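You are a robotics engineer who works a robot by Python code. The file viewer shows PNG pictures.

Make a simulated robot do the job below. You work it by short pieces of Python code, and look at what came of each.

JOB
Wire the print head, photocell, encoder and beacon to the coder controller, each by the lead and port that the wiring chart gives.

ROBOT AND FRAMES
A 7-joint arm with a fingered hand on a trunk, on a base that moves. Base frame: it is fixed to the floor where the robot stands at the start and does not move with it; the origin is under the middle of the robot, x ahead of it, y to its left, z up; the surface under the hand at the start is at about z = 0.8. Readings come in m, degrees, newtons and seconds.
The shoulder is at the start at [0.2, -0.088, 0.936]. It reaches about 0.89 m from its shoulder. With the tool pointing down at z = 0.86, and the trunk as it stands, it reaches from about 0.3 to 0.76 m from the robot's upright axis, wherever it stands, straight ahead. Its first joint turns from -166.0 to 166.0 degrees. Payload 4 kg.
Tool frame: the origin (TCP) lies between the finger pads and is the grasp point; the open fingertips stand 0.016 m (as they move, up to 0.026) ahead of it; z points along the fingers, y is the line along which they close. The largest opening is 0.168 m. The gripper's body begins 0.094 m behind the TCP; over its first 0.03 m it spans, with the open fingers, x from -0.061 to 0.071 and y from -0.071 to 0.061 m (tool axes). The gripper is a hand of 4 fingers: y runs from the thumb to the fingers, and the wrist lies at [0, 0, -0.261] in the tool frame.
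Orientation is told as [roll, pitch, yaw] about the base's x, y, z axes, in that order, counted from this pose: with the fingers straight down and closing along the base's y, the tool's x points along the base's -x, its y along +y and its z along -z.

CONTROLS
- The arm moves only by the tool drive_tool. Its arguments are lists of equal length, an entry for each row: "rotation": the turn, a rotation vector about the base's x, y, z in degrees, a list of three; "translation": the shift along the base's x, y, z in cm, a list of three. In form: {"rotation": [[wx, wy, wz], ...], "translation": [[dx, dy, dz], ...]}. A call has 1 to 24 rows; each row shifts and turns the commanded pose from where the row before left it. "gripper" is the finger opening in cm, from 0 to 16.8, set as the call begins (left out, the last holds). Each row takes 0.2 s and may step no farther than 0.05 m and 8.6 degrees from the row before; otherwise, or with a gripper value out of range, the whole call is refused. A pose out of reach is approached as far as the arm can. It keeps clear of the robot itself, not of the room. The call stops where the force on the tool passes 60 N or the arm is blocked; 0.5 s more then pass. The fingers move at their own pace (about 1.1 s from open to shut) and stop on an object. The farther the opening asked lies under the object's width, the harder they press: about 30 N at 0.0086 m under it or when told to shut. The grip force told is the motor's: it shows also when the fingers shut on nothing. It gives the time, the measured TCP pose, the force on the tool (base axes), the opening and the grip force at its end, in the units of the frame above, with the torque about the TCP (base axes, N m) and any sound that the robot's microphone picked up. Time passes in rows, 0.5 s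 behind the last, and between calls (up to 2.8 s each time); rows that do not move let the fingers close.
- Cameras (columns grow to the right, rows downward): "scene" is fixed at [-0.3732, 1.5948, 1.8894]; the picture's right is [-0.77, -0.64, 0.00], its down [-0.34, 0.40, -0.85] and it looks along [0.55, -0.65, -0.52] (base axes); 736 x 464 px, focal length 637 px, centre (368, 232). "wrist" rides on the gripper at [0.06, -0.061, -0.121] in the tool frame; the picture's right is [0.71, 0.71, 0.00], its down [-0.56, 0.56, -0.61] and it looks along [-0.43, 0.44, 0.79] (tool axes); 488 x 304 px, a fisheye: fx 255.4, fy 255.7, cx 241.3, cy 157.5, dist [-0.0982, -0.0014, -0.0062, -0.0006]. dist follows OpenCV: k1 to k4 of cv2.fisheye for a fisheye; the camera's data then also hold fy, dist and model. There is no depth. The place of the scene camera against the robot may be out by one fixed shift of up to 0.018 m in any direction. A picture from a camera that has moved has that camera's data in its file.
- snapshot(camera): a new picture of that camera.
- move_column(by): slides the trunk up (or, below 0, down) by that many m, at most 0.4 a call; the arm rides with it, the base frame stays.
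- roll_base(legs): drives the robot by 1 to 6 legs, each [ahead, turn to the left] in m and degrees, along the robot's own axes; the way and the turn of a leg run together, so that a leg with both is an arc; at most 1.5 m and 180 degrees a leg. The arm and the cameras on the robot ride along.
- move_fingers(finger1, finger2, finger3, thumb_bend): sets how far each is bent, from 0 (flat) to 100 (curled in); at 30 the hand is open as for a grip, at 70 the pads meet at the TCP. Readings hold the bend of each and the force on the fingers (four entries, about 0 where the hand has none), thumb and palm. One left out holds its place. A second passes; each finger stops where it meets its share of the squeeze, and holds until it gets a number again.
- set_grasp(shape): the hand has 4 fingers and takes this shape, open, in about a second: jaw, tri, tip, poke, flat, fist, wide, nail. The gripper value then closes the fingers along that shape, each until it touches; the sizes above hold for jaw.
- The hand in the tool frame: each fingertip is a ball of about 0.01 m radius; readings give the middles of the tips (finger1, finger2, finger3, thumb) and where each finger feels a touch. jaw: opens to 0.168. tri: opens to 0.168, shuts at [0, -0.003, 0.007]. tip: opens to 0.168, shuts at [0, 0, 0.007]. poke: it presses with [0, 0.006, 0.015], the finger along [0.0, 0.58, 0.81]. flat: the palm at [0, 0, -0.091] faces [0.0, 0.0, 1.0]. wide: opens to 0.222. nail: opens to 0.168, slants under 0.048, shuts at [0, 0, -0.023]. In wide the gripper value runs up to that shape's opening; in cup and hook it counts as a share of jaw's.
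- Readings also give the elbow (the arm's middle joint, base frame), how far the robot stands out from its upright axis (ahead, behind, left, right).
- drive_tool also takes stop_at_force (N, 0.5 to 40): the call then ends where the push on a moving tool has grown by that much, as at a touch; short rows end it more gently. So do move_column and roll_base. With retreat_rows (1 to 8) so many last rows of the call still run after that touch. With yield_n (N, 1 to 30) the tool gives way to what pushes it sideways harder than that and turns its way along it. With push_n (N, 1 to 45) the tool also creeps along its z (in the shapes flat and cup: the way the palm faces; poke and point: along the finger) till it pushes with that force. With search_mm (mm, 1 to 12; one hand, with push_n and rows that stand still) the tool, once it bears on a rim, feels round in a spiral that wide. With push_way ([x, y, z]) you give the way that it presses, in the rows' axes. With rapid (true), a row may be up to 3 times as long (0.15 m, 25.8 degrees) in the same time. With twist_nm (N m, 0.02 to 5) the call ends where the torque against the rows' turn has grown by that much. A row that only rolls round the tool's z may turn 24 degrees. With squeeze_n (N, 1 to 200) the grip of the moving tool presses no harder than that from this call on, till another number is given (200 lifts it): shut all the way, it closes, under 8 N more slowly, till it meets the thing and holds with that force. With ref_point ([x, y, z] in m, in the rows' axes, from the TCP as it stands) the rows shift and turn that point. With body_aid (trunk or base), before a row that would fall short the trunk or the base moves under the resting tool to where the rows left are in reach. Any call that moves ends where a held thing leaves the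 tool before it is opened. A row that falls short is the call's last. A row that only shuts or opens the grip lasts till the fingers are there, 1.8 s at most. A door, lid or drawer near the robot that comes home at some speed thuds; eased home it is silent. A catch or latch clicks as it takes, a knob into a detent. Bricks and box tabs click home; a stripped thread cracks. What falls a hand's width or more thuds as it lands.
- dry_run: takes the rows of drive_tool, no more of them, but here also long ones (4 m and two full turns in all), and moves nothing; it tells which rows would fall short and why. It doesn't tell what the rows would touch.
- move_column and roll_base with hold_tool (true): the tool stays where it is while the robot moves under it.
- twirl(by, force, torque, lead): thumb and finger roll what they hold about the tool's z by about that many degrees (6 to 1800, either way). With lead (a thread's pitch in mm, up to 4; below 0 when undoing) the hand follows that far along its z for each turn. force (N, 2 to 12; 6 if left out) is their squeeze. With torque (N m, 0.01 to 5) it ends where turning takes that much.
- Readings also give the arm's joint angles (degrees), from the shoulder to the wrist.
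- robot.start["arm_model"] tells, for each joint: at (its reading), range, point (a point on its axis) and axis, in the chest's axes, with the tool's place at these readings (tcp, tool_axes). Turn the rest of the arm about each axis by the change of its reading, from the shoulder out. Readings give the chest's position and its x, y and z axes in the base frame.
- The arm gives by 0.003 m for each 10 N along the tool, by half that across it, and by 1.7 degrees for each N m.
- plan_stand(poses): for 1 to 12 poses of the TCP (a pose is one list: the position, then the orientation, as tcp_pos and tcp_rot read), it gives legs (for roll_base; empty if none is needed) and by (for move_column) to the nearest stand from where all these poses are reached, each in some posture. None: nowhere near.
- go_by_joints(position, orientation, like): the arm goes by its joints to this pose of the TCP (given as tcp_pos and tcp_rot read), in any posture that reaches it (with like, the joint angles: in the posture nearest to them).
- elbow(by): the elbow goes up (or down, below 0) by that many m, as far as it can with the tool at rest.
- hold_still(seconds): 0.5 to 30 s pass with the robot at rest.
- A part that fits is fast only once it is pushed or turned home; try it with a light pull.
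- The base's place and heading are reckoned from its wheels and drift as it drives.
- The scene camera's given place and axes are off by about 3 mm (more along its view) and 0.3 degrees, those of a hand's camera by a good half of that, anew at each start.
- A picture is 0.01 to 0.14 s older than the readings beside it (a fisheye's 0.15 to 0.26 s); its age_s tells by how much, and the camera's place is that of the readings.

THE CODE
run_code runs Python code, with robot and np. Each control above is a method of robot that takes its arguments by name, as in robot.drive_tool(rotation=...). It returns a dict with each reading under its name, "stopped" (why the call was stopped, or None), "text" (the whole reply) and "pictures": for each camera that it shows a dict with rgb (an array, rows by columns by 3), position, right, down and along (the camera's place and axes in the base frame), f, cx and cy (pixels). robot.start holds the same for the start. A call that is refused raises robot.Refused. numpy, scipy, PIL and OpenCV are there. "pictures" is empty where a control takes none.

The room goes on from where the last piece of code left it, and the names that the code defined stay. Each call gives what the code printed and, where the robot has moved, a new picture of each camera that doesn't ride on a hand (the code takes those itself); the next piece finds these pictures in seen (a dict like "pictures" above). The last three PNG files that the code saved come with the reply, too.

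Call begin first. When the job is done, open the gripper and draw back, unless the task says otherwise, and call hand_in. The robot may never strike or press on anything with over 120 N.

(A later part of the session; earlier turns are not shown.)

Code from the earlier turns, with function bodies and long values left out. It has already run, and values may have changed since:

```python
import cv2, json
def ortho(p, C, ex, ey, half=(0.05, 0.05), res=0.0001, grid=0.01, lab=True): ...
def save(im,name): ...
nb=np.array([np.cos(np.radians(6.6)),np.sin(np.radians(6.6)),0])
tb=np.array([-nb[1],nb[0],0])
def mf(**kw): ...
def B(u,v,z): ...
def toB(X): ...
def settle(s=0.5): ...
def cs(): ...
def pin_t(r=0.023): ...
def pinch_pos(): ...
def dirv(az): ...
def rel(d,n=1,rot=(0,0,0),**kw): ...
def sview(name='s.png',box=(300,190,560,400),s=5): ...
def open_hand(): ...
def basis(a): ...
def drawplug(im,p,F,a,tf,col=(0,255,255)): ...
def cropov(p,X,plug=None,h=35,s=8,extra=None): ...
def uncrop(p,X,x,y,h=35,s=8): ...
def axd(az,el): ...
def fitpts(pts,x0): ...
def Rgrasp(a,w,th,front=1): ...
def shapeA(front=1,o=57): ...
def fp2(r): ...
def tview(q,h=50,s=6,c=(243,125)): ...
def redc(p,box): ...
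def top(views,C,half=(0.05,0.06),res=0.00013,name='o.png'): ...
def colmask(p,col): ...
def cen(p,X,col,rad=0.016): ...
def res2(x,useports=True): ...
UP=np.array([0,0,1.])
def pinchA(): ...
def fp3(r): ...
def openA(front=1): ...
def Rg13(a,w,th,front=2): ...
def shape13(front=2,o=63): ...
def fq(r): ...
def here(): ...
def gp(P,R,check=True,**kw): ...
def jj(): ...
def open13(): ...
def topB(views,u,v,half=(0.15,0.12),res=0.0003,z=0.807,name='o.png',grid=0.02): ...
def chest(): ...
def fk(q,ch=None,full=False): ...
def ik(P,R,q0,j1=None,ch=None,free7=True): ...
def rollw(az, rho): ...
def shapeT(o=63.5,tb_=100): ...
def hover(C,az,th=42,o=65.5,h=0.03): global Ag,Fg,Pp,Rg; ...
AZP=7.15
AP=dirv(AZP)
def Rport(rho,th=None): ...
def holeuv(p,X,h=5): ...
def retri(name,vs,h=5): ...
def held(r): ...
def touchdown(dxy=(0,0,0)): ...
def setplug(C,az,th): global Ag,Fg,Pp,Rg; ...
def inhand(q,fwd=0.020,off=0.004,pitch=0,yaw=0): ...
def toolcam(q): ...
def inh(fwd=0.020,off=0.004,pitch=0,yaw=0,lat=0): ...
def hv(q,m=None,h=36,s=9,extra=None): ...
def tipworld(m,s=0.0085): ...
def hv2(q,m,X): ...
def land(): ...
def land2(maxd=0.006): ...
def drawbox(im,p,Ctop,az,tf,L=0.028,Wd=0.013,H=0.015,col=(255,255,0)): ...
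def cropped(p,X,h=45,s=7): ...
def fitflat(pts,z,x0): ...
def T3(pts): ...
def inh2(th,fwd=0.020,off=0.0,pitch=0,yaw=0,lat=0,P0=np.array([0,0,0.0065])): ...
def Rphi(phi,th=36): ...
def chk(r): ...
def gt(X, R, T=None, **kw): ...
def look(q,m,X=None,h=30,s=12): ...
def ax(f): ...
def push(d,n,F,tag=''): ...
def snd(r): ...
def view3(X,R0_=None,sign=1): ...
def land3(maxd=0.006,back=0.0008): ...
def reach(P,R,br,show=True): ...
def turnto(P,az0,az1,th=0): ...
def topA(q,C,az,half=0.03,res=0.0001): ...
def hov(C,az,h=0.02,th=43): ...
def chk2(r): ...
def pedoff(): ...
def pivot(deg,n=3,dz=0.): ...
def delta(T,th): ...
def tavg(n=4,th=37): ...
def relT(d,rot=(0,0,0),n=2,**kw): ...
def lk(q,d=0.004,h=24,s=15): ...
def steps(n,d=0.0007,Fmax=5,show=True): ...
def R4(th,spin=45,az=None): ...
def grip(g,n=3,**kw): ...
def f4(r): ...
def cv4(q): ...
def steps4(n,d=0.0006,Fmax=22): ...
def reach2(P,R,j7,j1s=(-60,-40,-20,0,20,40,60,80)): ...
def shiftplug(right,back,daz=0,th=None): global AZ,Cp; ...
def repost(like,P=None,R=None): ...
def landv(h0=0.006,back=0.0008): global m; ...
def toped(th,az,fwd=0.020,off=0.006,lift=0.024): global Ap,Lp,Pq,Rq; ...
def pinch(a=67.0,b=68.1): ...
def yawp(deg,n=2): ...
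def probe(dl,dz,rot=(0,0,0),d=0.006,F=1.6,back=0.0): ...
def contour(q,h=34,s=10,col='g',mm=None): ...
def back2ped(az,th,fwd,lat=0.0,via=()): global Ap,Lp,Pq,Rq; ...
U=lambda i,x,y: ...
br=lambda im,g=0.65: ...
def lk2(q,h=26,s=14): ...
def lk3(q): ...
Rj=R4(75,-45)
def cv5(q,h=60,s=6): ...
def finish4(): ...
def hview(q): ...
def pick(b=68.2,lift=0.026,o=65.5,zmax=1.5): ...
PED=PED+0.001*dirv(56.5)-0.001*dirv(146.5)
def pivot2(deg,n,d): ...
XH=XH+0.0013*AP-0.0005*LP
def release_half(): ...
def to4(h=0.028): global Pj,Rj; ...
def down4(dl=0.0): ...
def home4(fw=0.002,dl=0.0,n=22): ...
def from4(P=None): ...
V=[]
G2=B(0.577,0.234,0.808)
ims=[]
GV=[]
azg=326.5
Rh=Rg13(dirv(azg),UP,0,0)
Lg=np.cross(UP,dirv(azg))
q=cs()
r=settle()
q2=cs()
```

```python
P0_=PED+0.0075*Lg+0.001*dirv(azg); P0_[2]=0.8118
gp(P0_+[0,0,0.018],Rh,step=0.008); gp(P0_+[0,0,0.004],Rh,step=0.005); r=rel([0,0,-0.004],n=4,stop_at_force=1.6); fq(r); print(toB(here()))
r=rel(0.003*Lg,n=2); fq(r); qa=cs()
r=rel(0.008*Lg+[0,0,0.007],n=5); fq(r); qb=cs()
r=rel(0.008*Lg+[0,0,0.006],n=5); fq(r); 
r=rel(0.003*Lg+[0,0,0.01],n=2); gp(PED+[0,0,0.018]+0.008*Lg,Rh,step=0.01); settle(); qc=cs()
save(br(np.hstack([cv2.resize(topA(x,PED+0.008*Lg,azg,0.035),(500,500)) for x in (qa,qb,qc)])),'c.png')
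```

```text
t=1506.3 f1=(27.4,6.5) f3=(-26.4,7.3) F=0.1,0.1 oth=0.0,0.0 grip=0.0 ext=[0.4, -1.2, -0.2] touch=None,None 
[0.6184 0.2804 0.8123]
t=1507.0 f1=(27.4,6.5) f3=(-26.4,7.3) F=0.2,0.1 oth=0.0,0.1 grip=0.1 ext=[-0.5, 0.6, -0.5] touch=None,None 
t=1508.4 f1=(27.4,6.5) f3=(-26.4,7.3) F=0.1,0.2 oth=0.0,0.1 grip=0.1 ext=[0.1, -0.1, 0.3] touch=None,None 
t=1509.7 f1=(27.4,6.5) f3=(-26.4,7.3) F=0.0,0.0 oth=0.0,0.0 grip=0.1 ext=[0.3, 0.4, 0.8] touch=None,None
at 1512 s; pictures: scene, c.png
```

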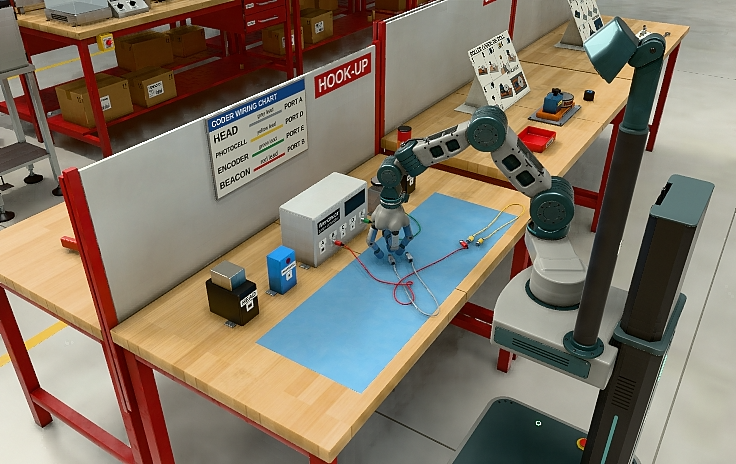

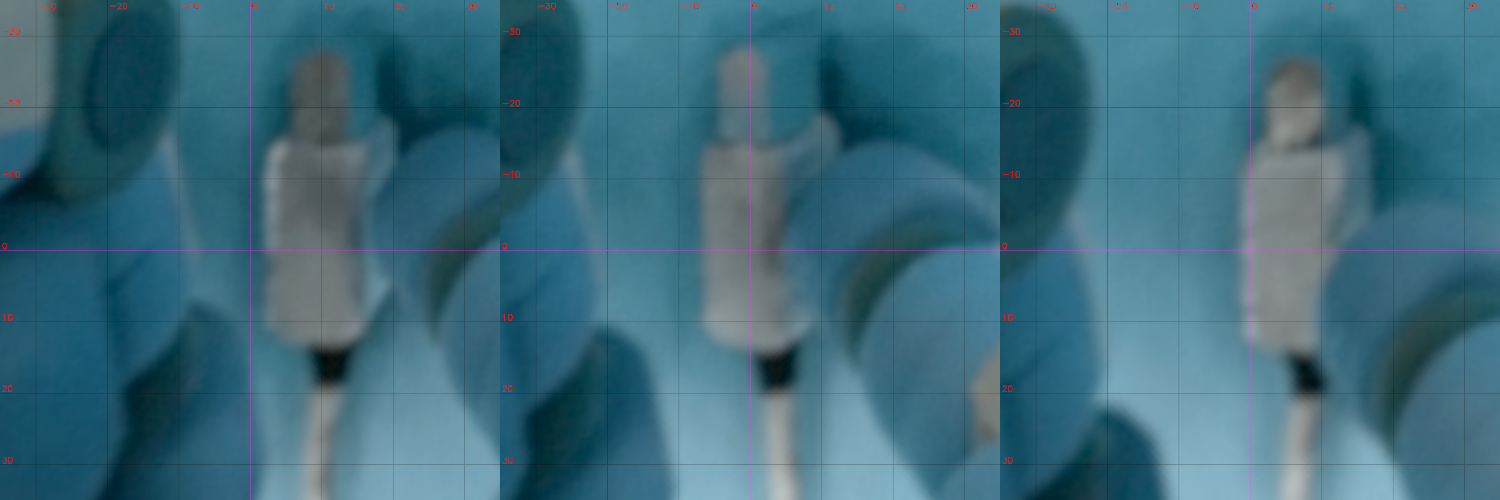

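```python
P0_=PED+0.0115*Lg+0.001*dirv(azg); P0_[2]=0.8114
gp(P0_+[0,0,0.018],Rh,step=0.008); gp(P0_+[0,0,0.004],Rh,step=0.005); r=rel([0,0,-0.004],n=4,stop_at_force=1.6); fq(r); print(toB(here()))
r=rel(0.003*Lg,n=2); fq(r)
r=rel(0.008*Lg+[0,0,0.007],n=5); fq(r); qa=cs()
r=rel(0.007*Lg+[0,0,0.003],n=5); fq(r); qb=cs()
r=rel(0.008*Lg+[0,0,0.0005],n=5); fq(r); 
r=rel([0,0,0.012],n=2); gp(PED+[0,0,0.018]+0.02*Lg,Rh,step=0.01); settle(); qc=cs()
save(br(np.hstack([cv2.resize(topA(x,PED+0.02*Lg,azg,0.035),(500,500)) for x in (qa,qb,qc)])),'c.png')
```

```text
t=1514.8 f1=(27.4,6.5) f3=(-26.4,7.3) F=0.1,0.1 oth=0.0,0.1 grip=0.1 ext=[0.5, 0.2, -1.1] touch=None,None 
[0.6201 0.2819 0.8114]
t=1515.4 f1=(27.4,6.5) f3=(-26.4,7.3) F=0.1,0.0 oth=0.0,0.1 grip=0.1 ext=[0.1, 0.1, -0.1] touch=None,None 
t=1516.9 f1=(27.4,6.5) f3=(-26.4,7.3) F=0.0,0.0 oth=0.0,0.0 grip=0.0 ext=[-0.6, -0.4, -0.1] touch=None,None 
t=1518.1 f1=(27.4,6.5) f3=(-26.4,7.3) F=0.2,0.0 oth=0.0,0.1 grip=0.1 ext=[0.5, 0.4, 0.1] touch=None,None 
t=1519.6 f1=(25.9,7.3) f3=(-26.4,7.3) F=0.5,0.0 oth=0.0,0.0 grip=0.9 ext=[0.2, 0.7, 1.0] touch=[0.0253, -0.0001, 0.0164],None
at 1522 s; pictures: scene, c.png
```

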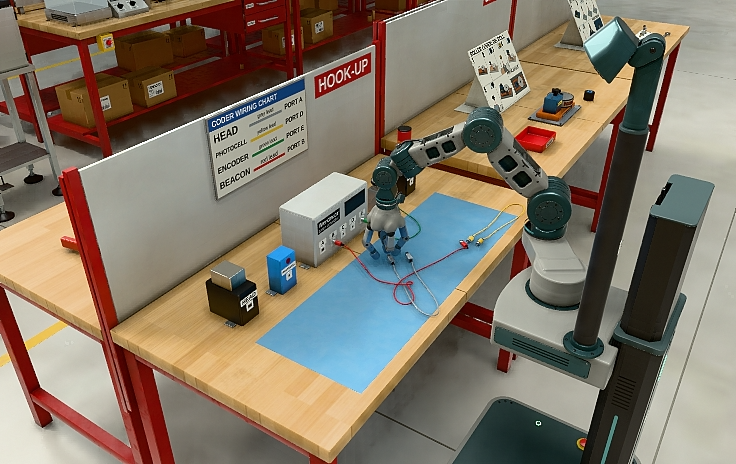

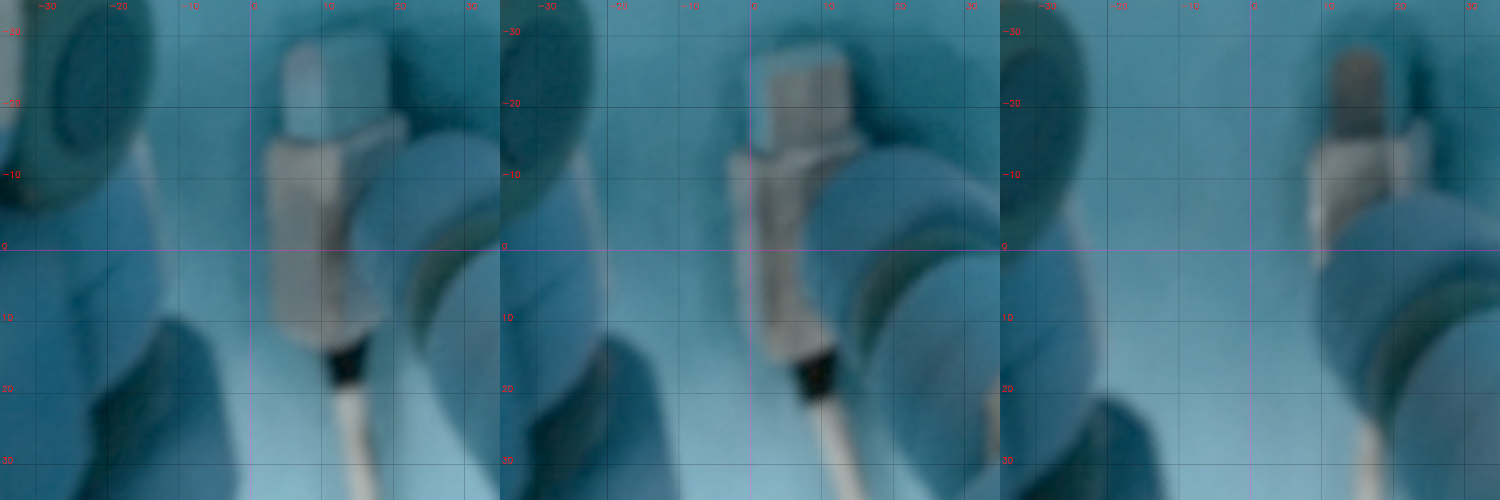

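```python
rel([0,0,0.02],n=2)
G2=B(0.577,0.234,0.8165); az2=328
Rh=Rg13(dirv(az2),UP,0,0); L2=np.cross(UP,dirv(az2))
gp(G2+[0,0,0.035]-0.008*L2,Rh); gp(G2+[0,0,0.016]-0.008*L2,Rh,step=0.01); settle(); q=cs()
save(br(topA(q,G2,az2,0.035)),'c.png')
```

```text
at 1525 s; pictures: scene, c.png
```

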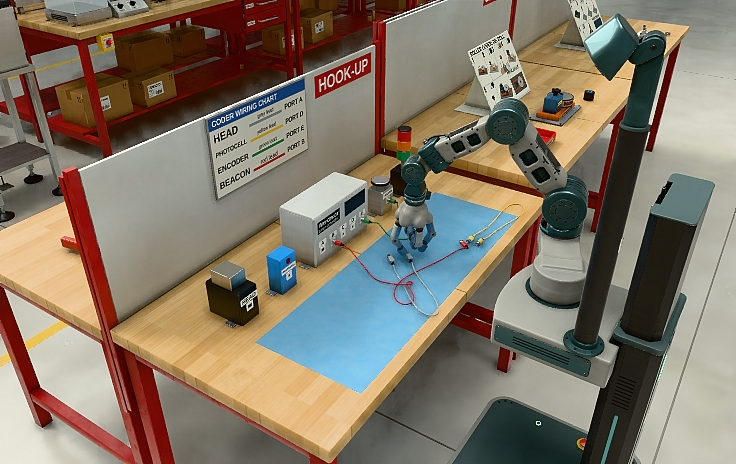

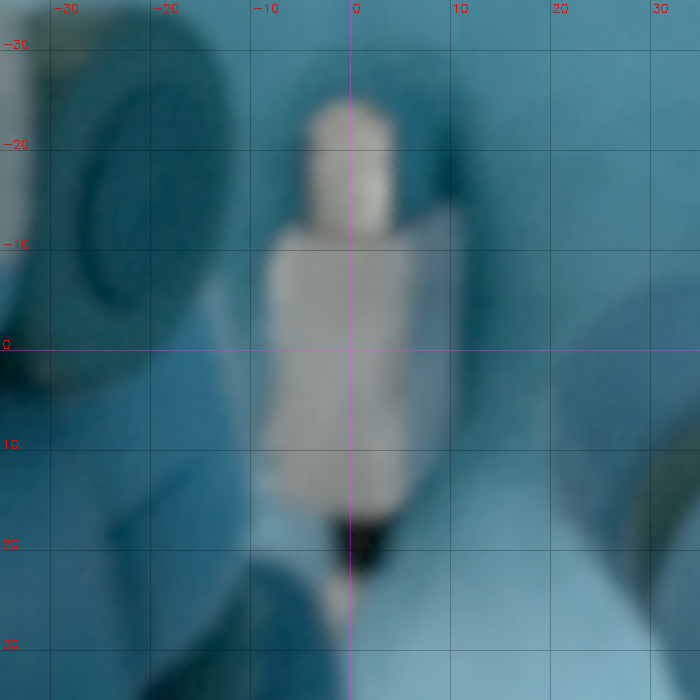

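```python
def topple(C,az,side,x=0.0265,last=0.005):
    # side=+1: tips to the left (right finger pushes); C = top centre
    L=np.cross(UP,dirv(az))*side; R_=Rg13(dirv(az),UP,0,0)
    P=np.array(C)+(x-0.0168)*L; P[2]=0.8114
    gp(P+[0,0,0.02],R_,step=0.008); gp(P+[0,0,0.004],R_,step=0.005); r=rel([0,0,-0.004],n=4,stop_at_force=1.6); fq(r)
    rel(0.003*L,n=2); rel(0.008*L+[0,0,0.007],n=5); qa=cs()
    r=rel(0.007*L+[0,0,0.003],n=5); r=rel(last*L+[0,0,0.0005],n=4); fq(r); settle(); qb=cs()
    return qa,qb,L,R_
C2=G2+0.001*L2-0.002*dirv(az2)
qa,qb,L,R_=topple(C2,az2,-1)
r=rel([0,0,0.012],n=4); settle(); qc=cs()
save(br(np.hstack([cv2.resize(topA(x,C2+0.012*L,az2,0.035),(500,500)) for x in (qa,qb,qc)])),'c.png')
```

```text
t=1527.8 f1=(25.9,7.3) f3=(-26.4,7.3) F=0.1,0.1 oth=0.0,0.1 grip=0.1 ext=[0.0, 0.3, -0.3] touch=None,None 
t=1532.4 f1=(25.9,7.3) f3=(-26.4,7.3) F=0.0,0.4 oth=0.0,0.0 grip=0.4 ext=[-0.6, 0.1, -0.3] touch=None,[-0.0201, 0.001, 0.0132]
at 1535 s; pictures: scene, c.png
```

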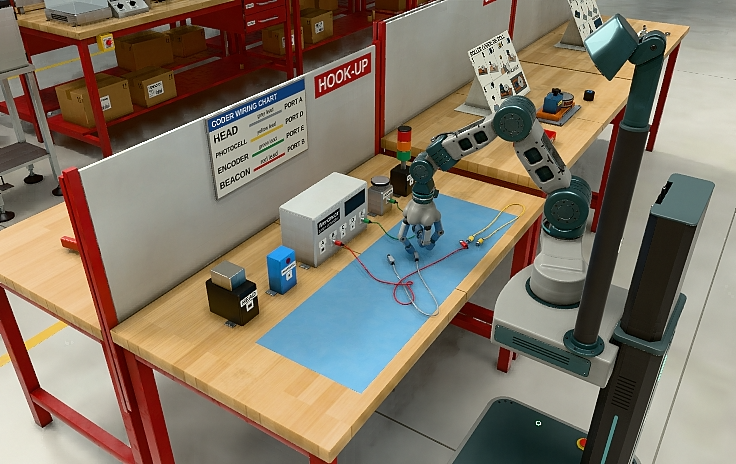

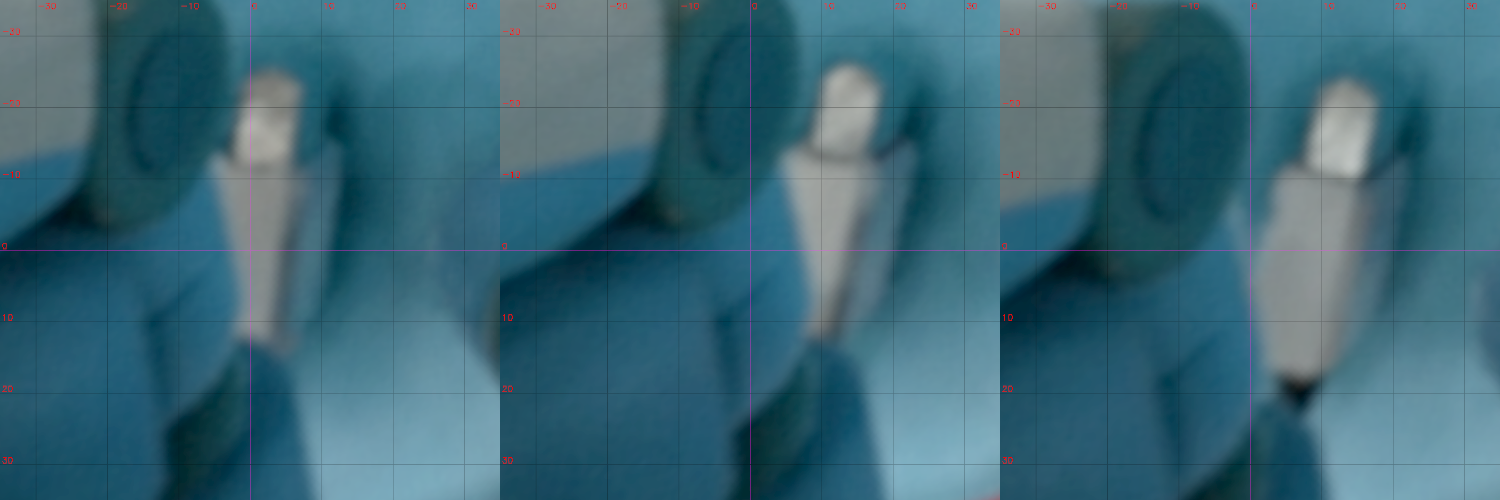

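```python
C2=C2+0.012*L+0.008*L-0.0028*dirv(az2); az2=319
def topple(C,az,side,x=0.0265,st=((0.008,0.007),(0.007,0.003),(0.004,0.0)),z0=0.8114):
    L=np.cross(UP,dirv(az))*side; R_=Rg13(dirv(az),UP,0,0); Q=[]
    P=np.array(C)+(x-0.0168)*L; P[2]=z0
    gp(P+[0,0,0.024],R_,step=0.01); gp(P+[0,0,0.004],R_,step=0.005); r=rel([0,0,-0.004],n=4,stop_at_force=1.6); fq(r)
    rel(0.003*L,n=2); Q.append(cs())
    for a,b in st:
        r=rel(a*L+[0,0,b],n=5); fq(r); Q.append(cs())
    return Q,L,R_
def strip(Q,C,az,half=0.03,w=480):
    ims=[cv2.resize(topA(x,C,az,half),(w,w)) for x in Q]
    while len(ims)%3: ims.append(np.zeros_like(ims[0]))
    save(br(np.vstack([np.hstack(ims[i:i+3]) for i in range(0,len(ims),3)])),'c.png')
Q,L,R_=topple(C2,az2,1)
r=rel([0,0,0.004],n=3); settle(); Q.append(cs()); r=rel([0,0,0.008],n=4); settle(); Q.append(cs())
strip(Q,C2+0.008*L,az2)
```

```text
t=1538.3 f1=(25.9,7.3) f3=(-26.4,7.3) F=0.0,0.1 oth=0.0,0.0 grip=0.1 ext=[0.2, -0.2, 0.1] touch=None,None 
t=1540.1 f1=(27.1,7.5) f3=(-26.4,7.3) F=0.1,0.0 oth=0.0,0.0 grip=0.5 ext=[-0.6, 0.6, 0.1] touch=None,None 
t=1541.3 f1=(27.1,7.5) f3=(-26.4,7.3) F=0.0,0.0 oth=0.1,0.0 grip=0.1 ext=[0.8, 0.1, 0.3] touch=None,None 
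t=1542.8 f1=(26.8,6.6) f3=(-26.4,7.3) F=0.8,0.1 oth=0.0,0.0 grip=0.1 ext=[0.3, 0.1, 1.4] touch=[0.0227, 0.0003, 0.0146],None
at 1546 s; pictures: scene, c.png
```

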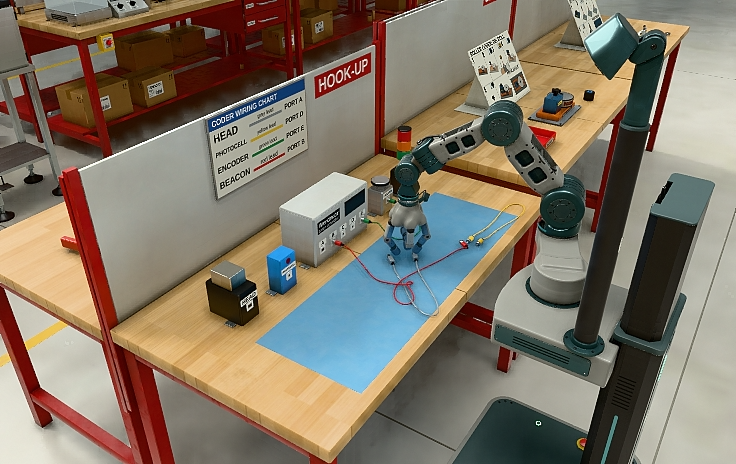

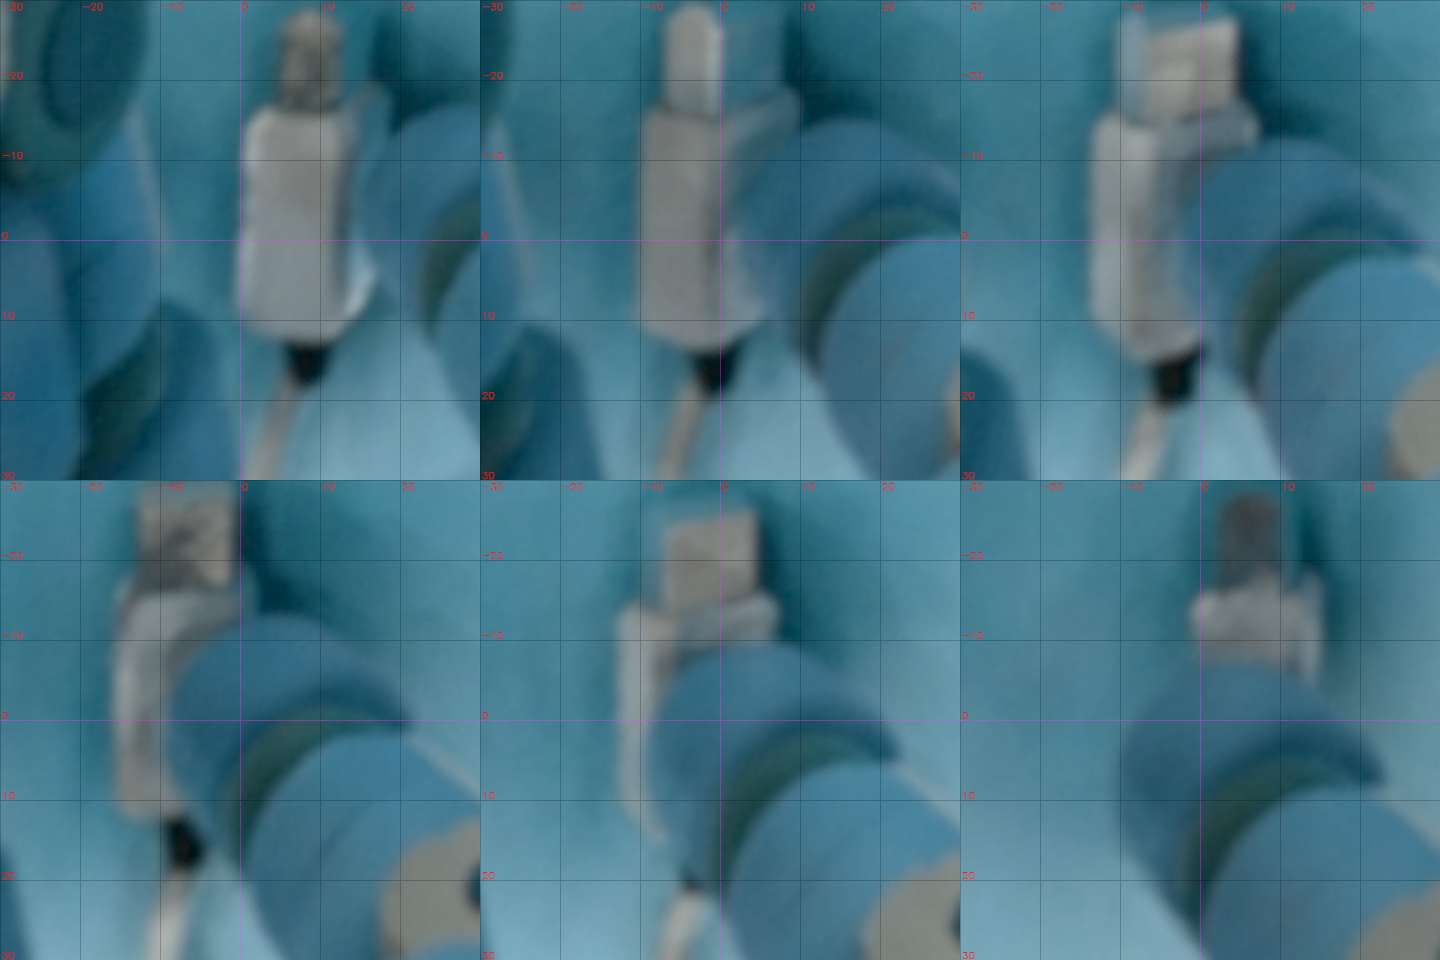

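```python
rel([0,0,0.03],n=2)
W=B(0.525,0.36,0.806); ims=[]
for a,d in ((300,0.0),(200,0.0)):
    R_=Rg13(dirv(a),UP,0,0)
    gp(W+[0,0,0.08]-0.02*dirv(a-45),R_,rstep=8); gp(W+[0,0,0.045]-0.02*dirv(a-45),R_,step=0.015); settle(); q=cs(); jj()
    ims.append(br(ortho(q,W,-tb,-nb,half=(0.05,0.05),res=0.00014,grid=0),0.8)); rel([0,0,0.035],n=2)
save(np.hstack(ims),'c.png')
```

```text
J [56.1, -92.8, 29.0, 101.8, -0.2, 49.3, -76.5] elbow [0.3091, 0.2731, 1.2803] pinchB [0.5335 0.3779 0.8521]
J [55.1, -87.8, 27.4, 104.7, 0.1, 48.2, 18.9] elbow [0.3158, 0.2596, 1.2831] pinchB [0.5424 0.35   0.8499]
at 1556 s; pictures: scene, c.png
```

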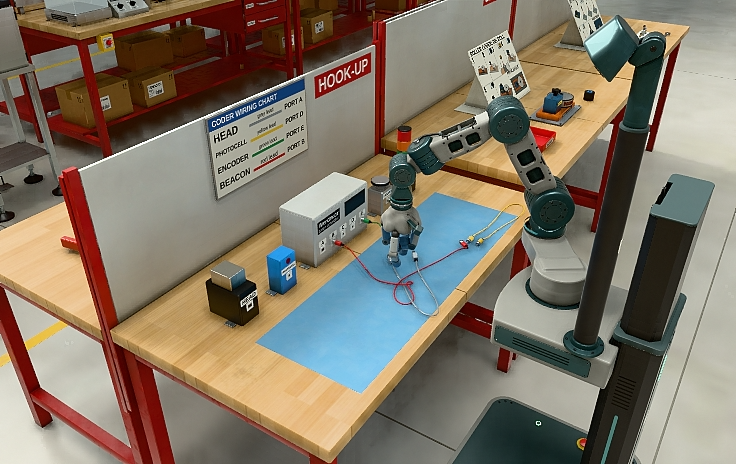

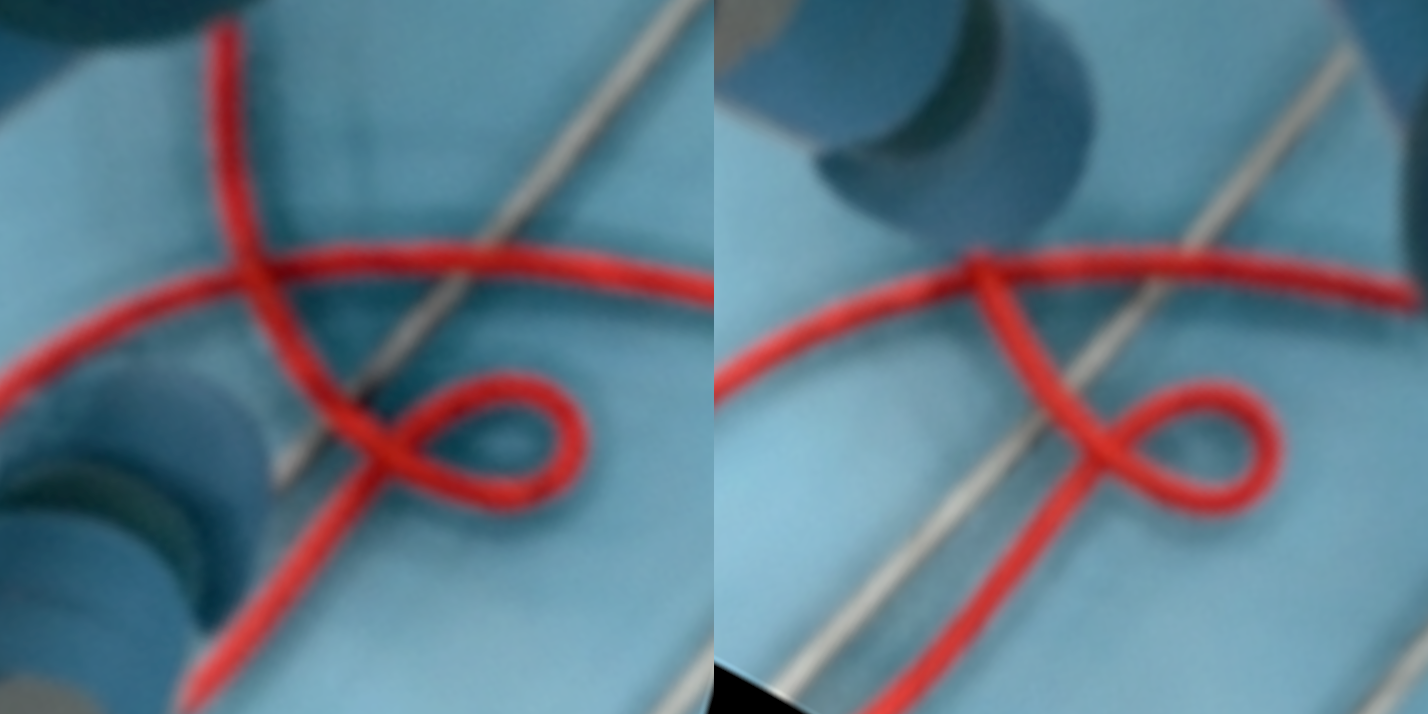

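```python
G1=PED+0.0055*Lg
mf(finger1=65,finger3=65)
def ghov(G,az,h=0.016,th=0):
    global Rh
    Rh=Rg13(dirv(az),UP,th,0); G=np.array(G)
    gp(G+[0,0,h+0.025],Rh,rstep=8); gp(G+[0,0,h],Rh,step=0.01); settle(); q=cs(); jj()
    save(br(topA(q,G,az,0.035)),'c.png'); return q
q=ghov(G1,146.5,0.012)
```

```text
J [56.5, -76.0, 37.9, 93.3, 0.0, 49.0, 59.4] elbow [0.3646, 0.2465, 1.2595] pinchB [0.6156 0.2809 0.8288]
at 1561 s; pictures: scene, c.png
```

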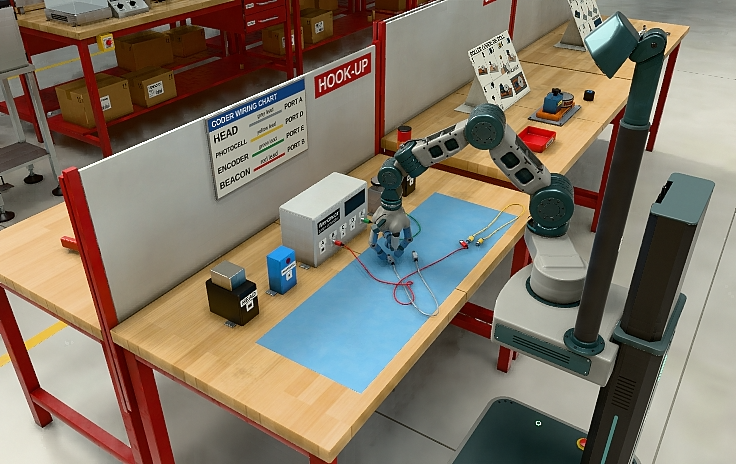

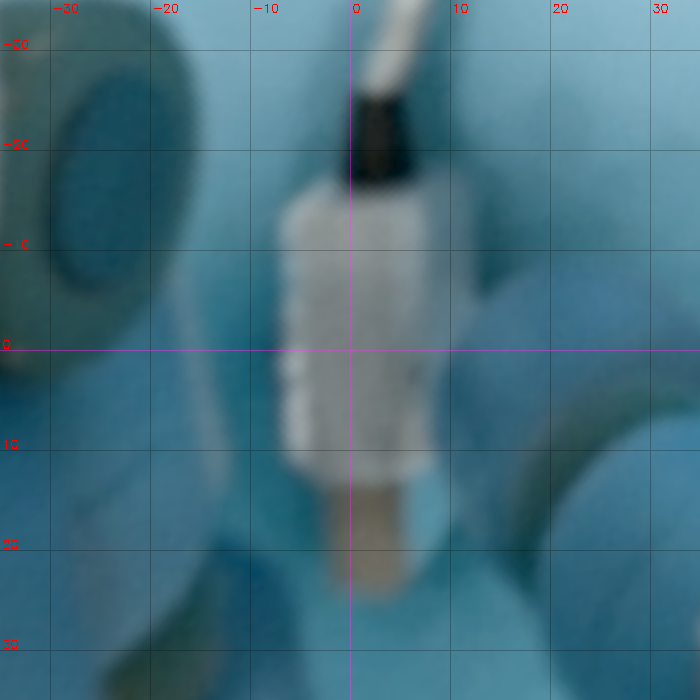

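```python
def gpick(G,az,b=68.7,z=0.812):
    R_=Rg13(dirv(az),UP,0,0); P=np.array(G); P[2]=z
    gp(P+[0,0,0.004],R_,step=0.005); r=rel([0,0,-0.004],n=4,stop_at_force=1.6); fq(r)
    pinch(67.2,b); r=rel([0,0,0.004],n=2); chk2(r); r=rel([0,0,0.036],n=3); chk2(r)
gpick(G1+0.0003*dirv(56.5)+0.003*dirv(146.5),146.5)
for u,v,a in [(0.635,0.33,185),(0.64,0.40,220),(0.63,0.48,250)]:
    r=gp(B(u,v,0.855),Rg13(dirv(a),UP,0,0),step=0.02,rstep=7); chk2(r)
p=sview('s.png',box=(310,210,510,340),s=6)
```

```text
t=1563.0 f1=(19.6,7.7) f3=(-20.3,7.2) F=0.0,0.0 oth=0.1,0.1 grip=0.1 ext=[0.0, 0.1, -0.5] touch=None,None 
t=1563.8 f1=(15.7,6.8) f3=(-16.9,6.9) F=0.3,0.2 oth=0.0,0.0 grip=0.4 ext=[0.3, -0.4, -0.3] touch=None,None 
t=1564.9 f1=(14.7,6.9) f3=(-13.8,6.8) F=5.1,5.1 oth=0.0,0.0 grip=4.9 ext=[0.9, -0.6, 0.3] touch=[0.0069, -0.0005, 0.0069],[-0.0068, 0.0005, 0.0067] 
t=1565.6 f1=(14.7,6.9) f3=(-13.8,6.8) F=5.0,4.9 oth=0.0,0.1 grip=5.1 ext=[-0.2, 0.6, -0.1] touch=[0.007, -0.0001, 0.007],[-0.0063, 0.0002, 0.0071] 
t=1566.6 f1=(14.7,6.9) f3=(-13.8,6.8) F=5.0,4.9 oth=0.1,0.0 grip=5.0 ext=[-0.5, -0.2, 0.0] touch=[0.0071, -0.0001, 0.0072],[-0.0064, 0.0, 0.0072] 
t=1568.3 f1=(14.7,6.9) f3=(-13.8,6.8) F=5.0,5.0 oth=0.1,0.1 grip=4.9 ext=[-0.6, 0.8, 0.0] touch=[0.0071, 0.0003, 0.0069],[-0.0072, -0.001, 0.0068] 
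t=1570.0 f1=(14.7,6.9) f3=(-13.8,6.8) F=5.0,4.9 oth=0.0,0.0 grip=4.7 ext=[-0.1, -0.9, 0.8] touch=[0.0073, 0.0004, 0.0067],[-0.0072, 0.0003, 0.0068] 
t=1571.4 f1=(14.7,6.9) f3=(-13.8,6.8) F=5.0,5.0 oth=0.1,0.0 grip=5.0 ext=[1.2, -1.3, -0.1] touch=[0.0059, -0.0002, 0.0077],[-0.007, -0.0005, 0.0072]
at 1571 s; pictures: scene, s.png
```

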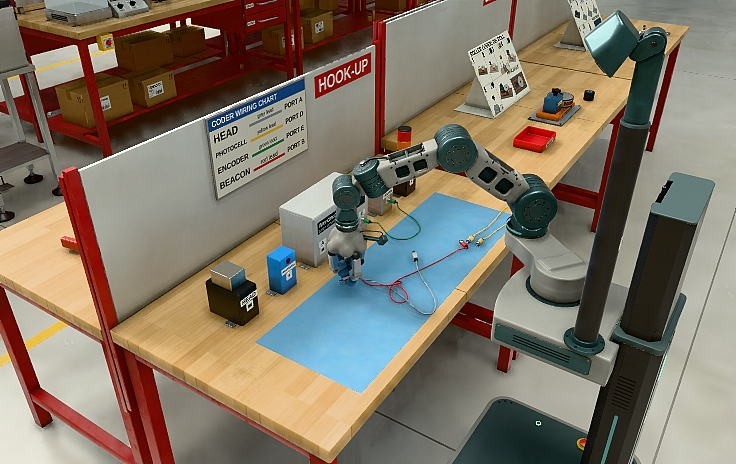

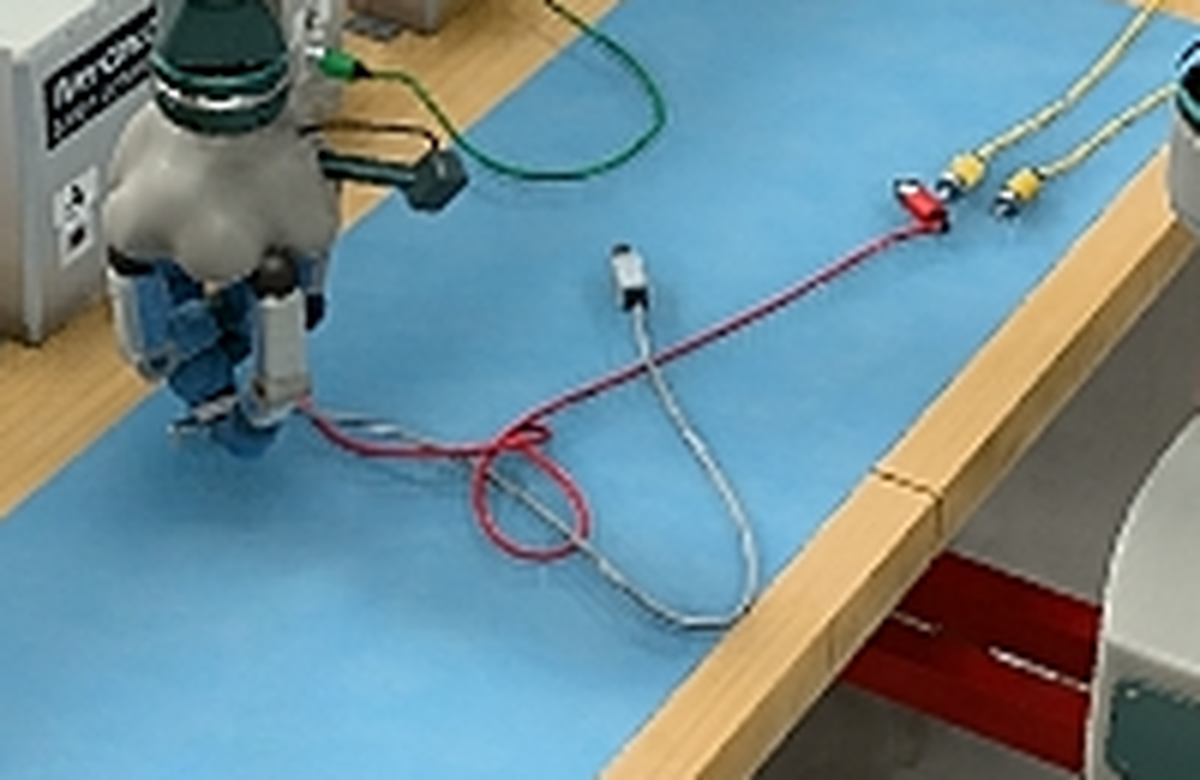

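```python
for u,v,a,z in [(0.615,0.55,260,0.845),(0.60,0.62,265,0.83)]:
    r=gp(B(u,v,z),Rg13(dirv(a),UP,0,0),step=0.015,rstep=7); chk2(r)
jj(); p=sview('s.png',box=(290,210,510,350),s=6)
```

```text
t=1572.9 f1=(14.7,6.9) f3=(-13.8,6.8) F=5.0,5.0 oth=0.0,0.0 grip=5.0 ext=[0.3, -0.2, 0.3] touch=[0.007, -0.0008, 0.0072],[-0.0062, 0.0006, 0.0074] 
t=1574.4 f1=(14.7,6.9) f3=(-13.8,6.8) F=4.9,5.2 oth=0.1,0.0 grip=4.9 ext=[0.0, 0.1, -0.3] touch=[0.0069, 0.0001, 0.0066],[-0.0075, 0.0004, 0.0071] 
J [18.8, -69.7, 56.1, 59.6, -0.2, 64.5, -27.1] elbow [0.377, 0.4552, 1.1882] pinchB [0.6005 0.6205 0.8299]
at 1575 s; pictures: scene, s.png
```

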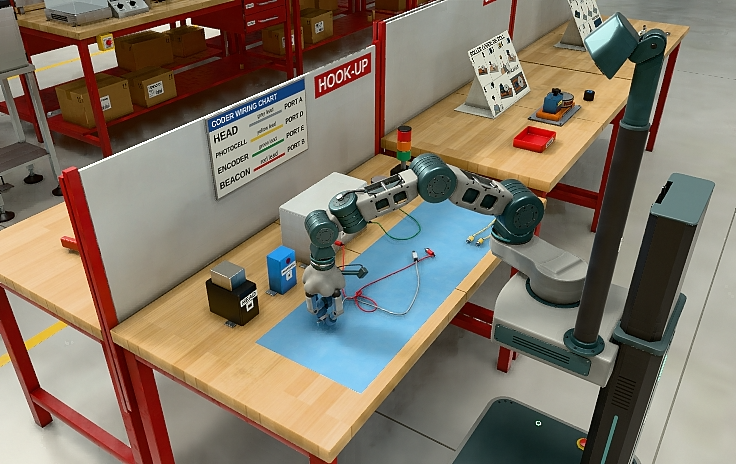

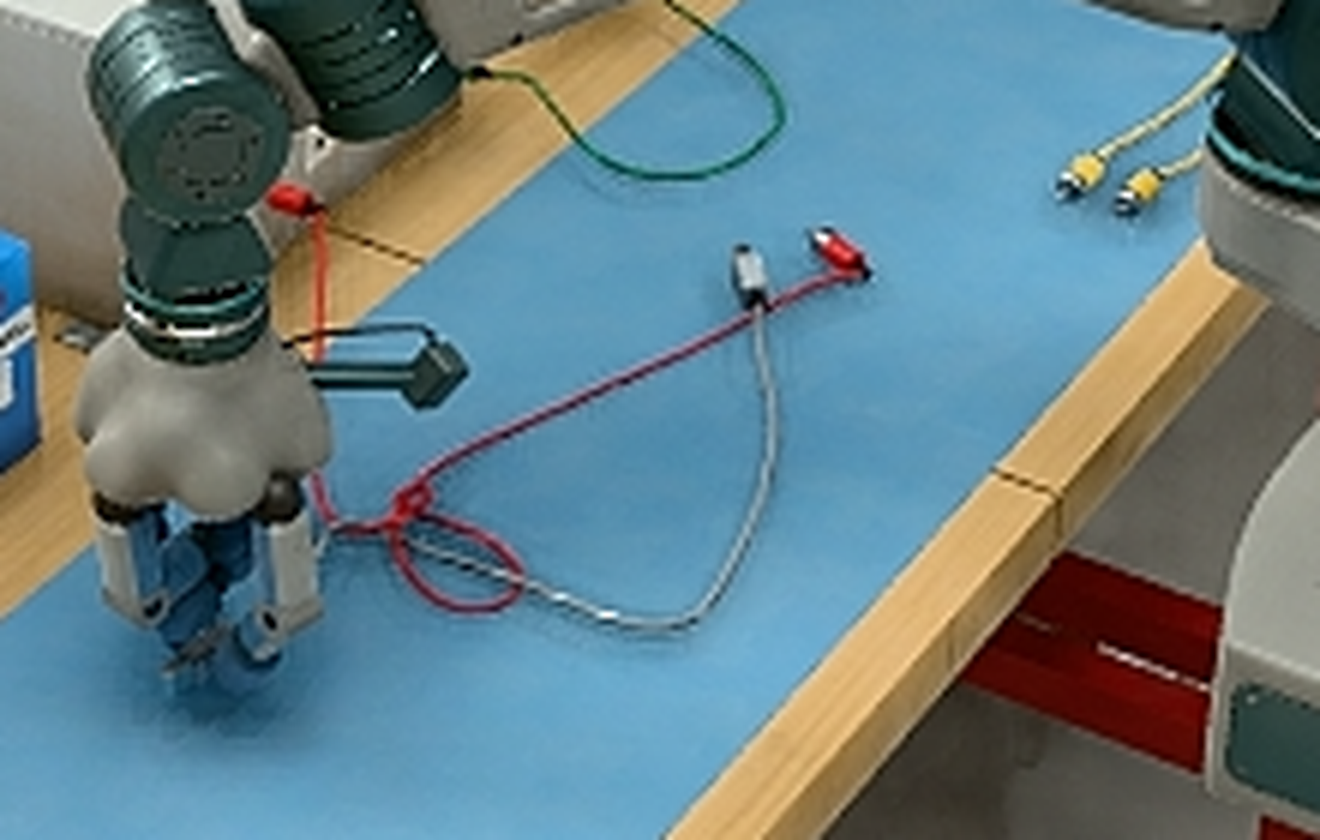

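```python
r=gp(B(0.60,0.61,0.817),Rg13(dirv(265),UP,0,0),step=0.008); r=rel([0,0,-0.006],n=8,stop_at_force=1.6); fq(r)
r=mf(finger1=64,finger3=64); r=rel([0,0,0.02],n=2); settle(); qa=cs(); r=rel([0,0,0.06],n=2)
gp(B(0.54,0.24,0.875),Rg13(dirv(300),UP,0,0),step=0.04,rstep=8); settle(); q1=cs(); jj()
gp(B(0.555,0.19,0.865),Rg13(dirv(300),UP,0,0),step=0.04,rstep=8); settle(); q2=cs()
topB([q1,q2],0.55,0.21,half=(0.06,0.06),res=0.00017,z=0.807,grid=0.01); p=sview('s.png',box=(290,210,510,350),s=6)
```

```text
t=1578.6 f1=(14.7,6.9) f3=(-13.8,6.8) F=5.4,5.5 oth=0.1,0.0 grip=5.3 ext=[0.1, -0.9, 1.5] touch=[0.0069, -0.0011, 0.0074],[-0.0073, -0.0002, 0.0068] stopped in row 8: the force on the tool changed by as much as was asked; the commanded pose now lies on the row's line, as far along as the tool got
J [66.6, -85.0, 20.8, 109.5, 0.2, 49.2, -95.2] elbow [0.2881, 0.199, 1.2981] pinchB [0.5397 0.241  0.8733]
at 1586 s; pictures: scene, o.png, s.png
```

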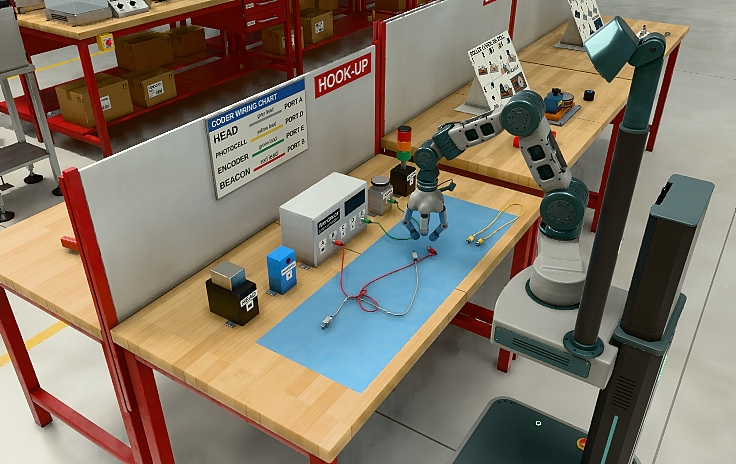

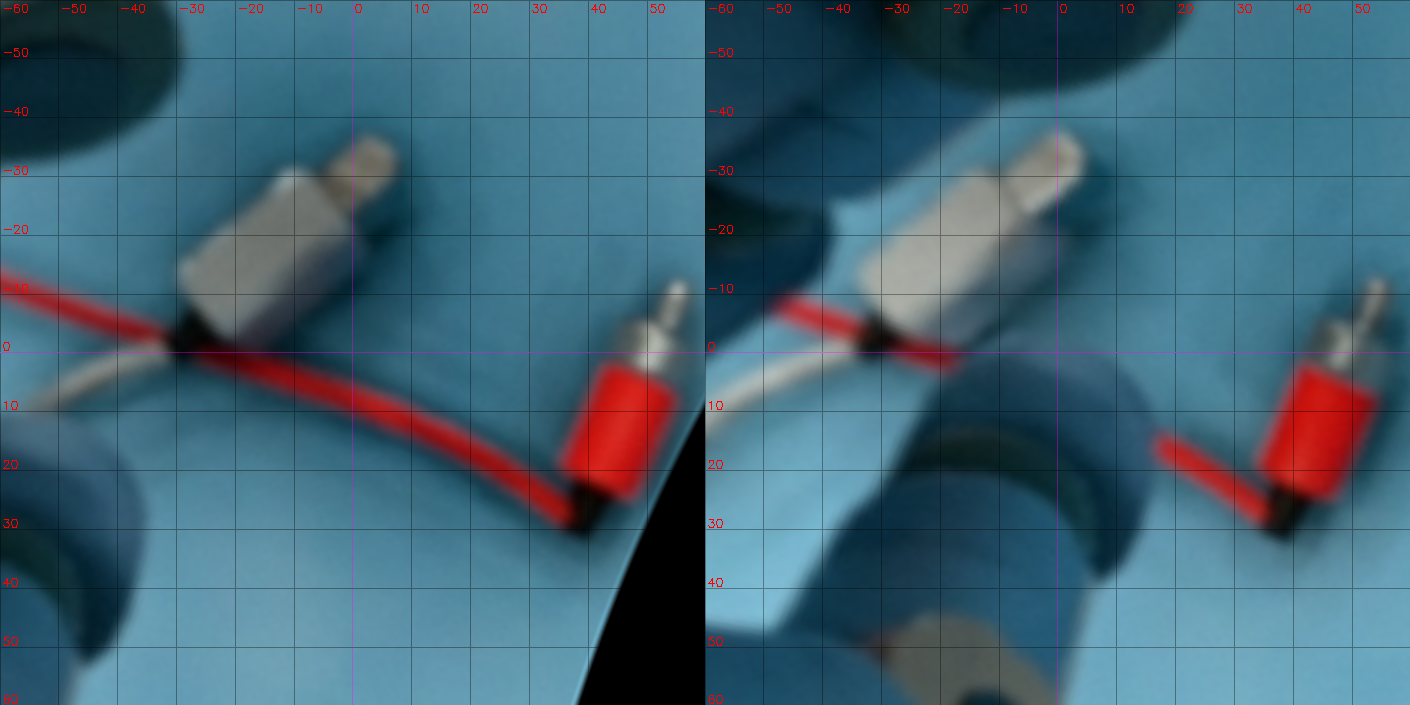

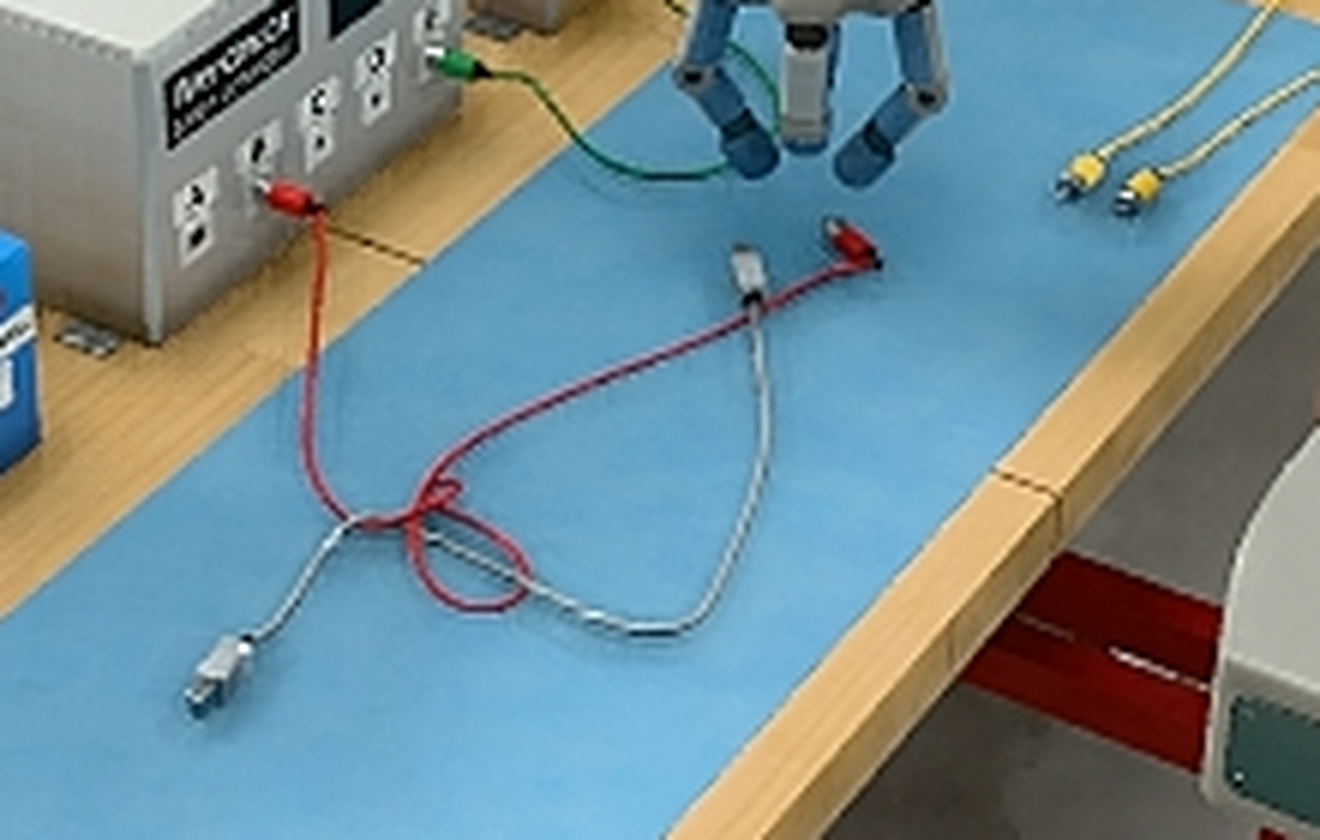

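```python
G2=B(0.564,0.2225,0.8165); mf(finger1=65.7,finger3=65.7)
q=ghov(G2+0.005*dirv(318),318,0.012)
save(br(cv2.resize(ortho(qa,B(0.60,0.61,0.8165),-tb,-nb,half=(0.04,0.04),res=0.00012),(660,660))),'o.png')
```

```text
J [65.0, -78.7, 29.5, 106.3, 0.0, 44.1, -117.8] elbow [0.3278, 0.2028, 1.2763] pinchB [0.567  0.2182 0.8281]
at 1589 s; pictures: scene, c.png, o.png
```

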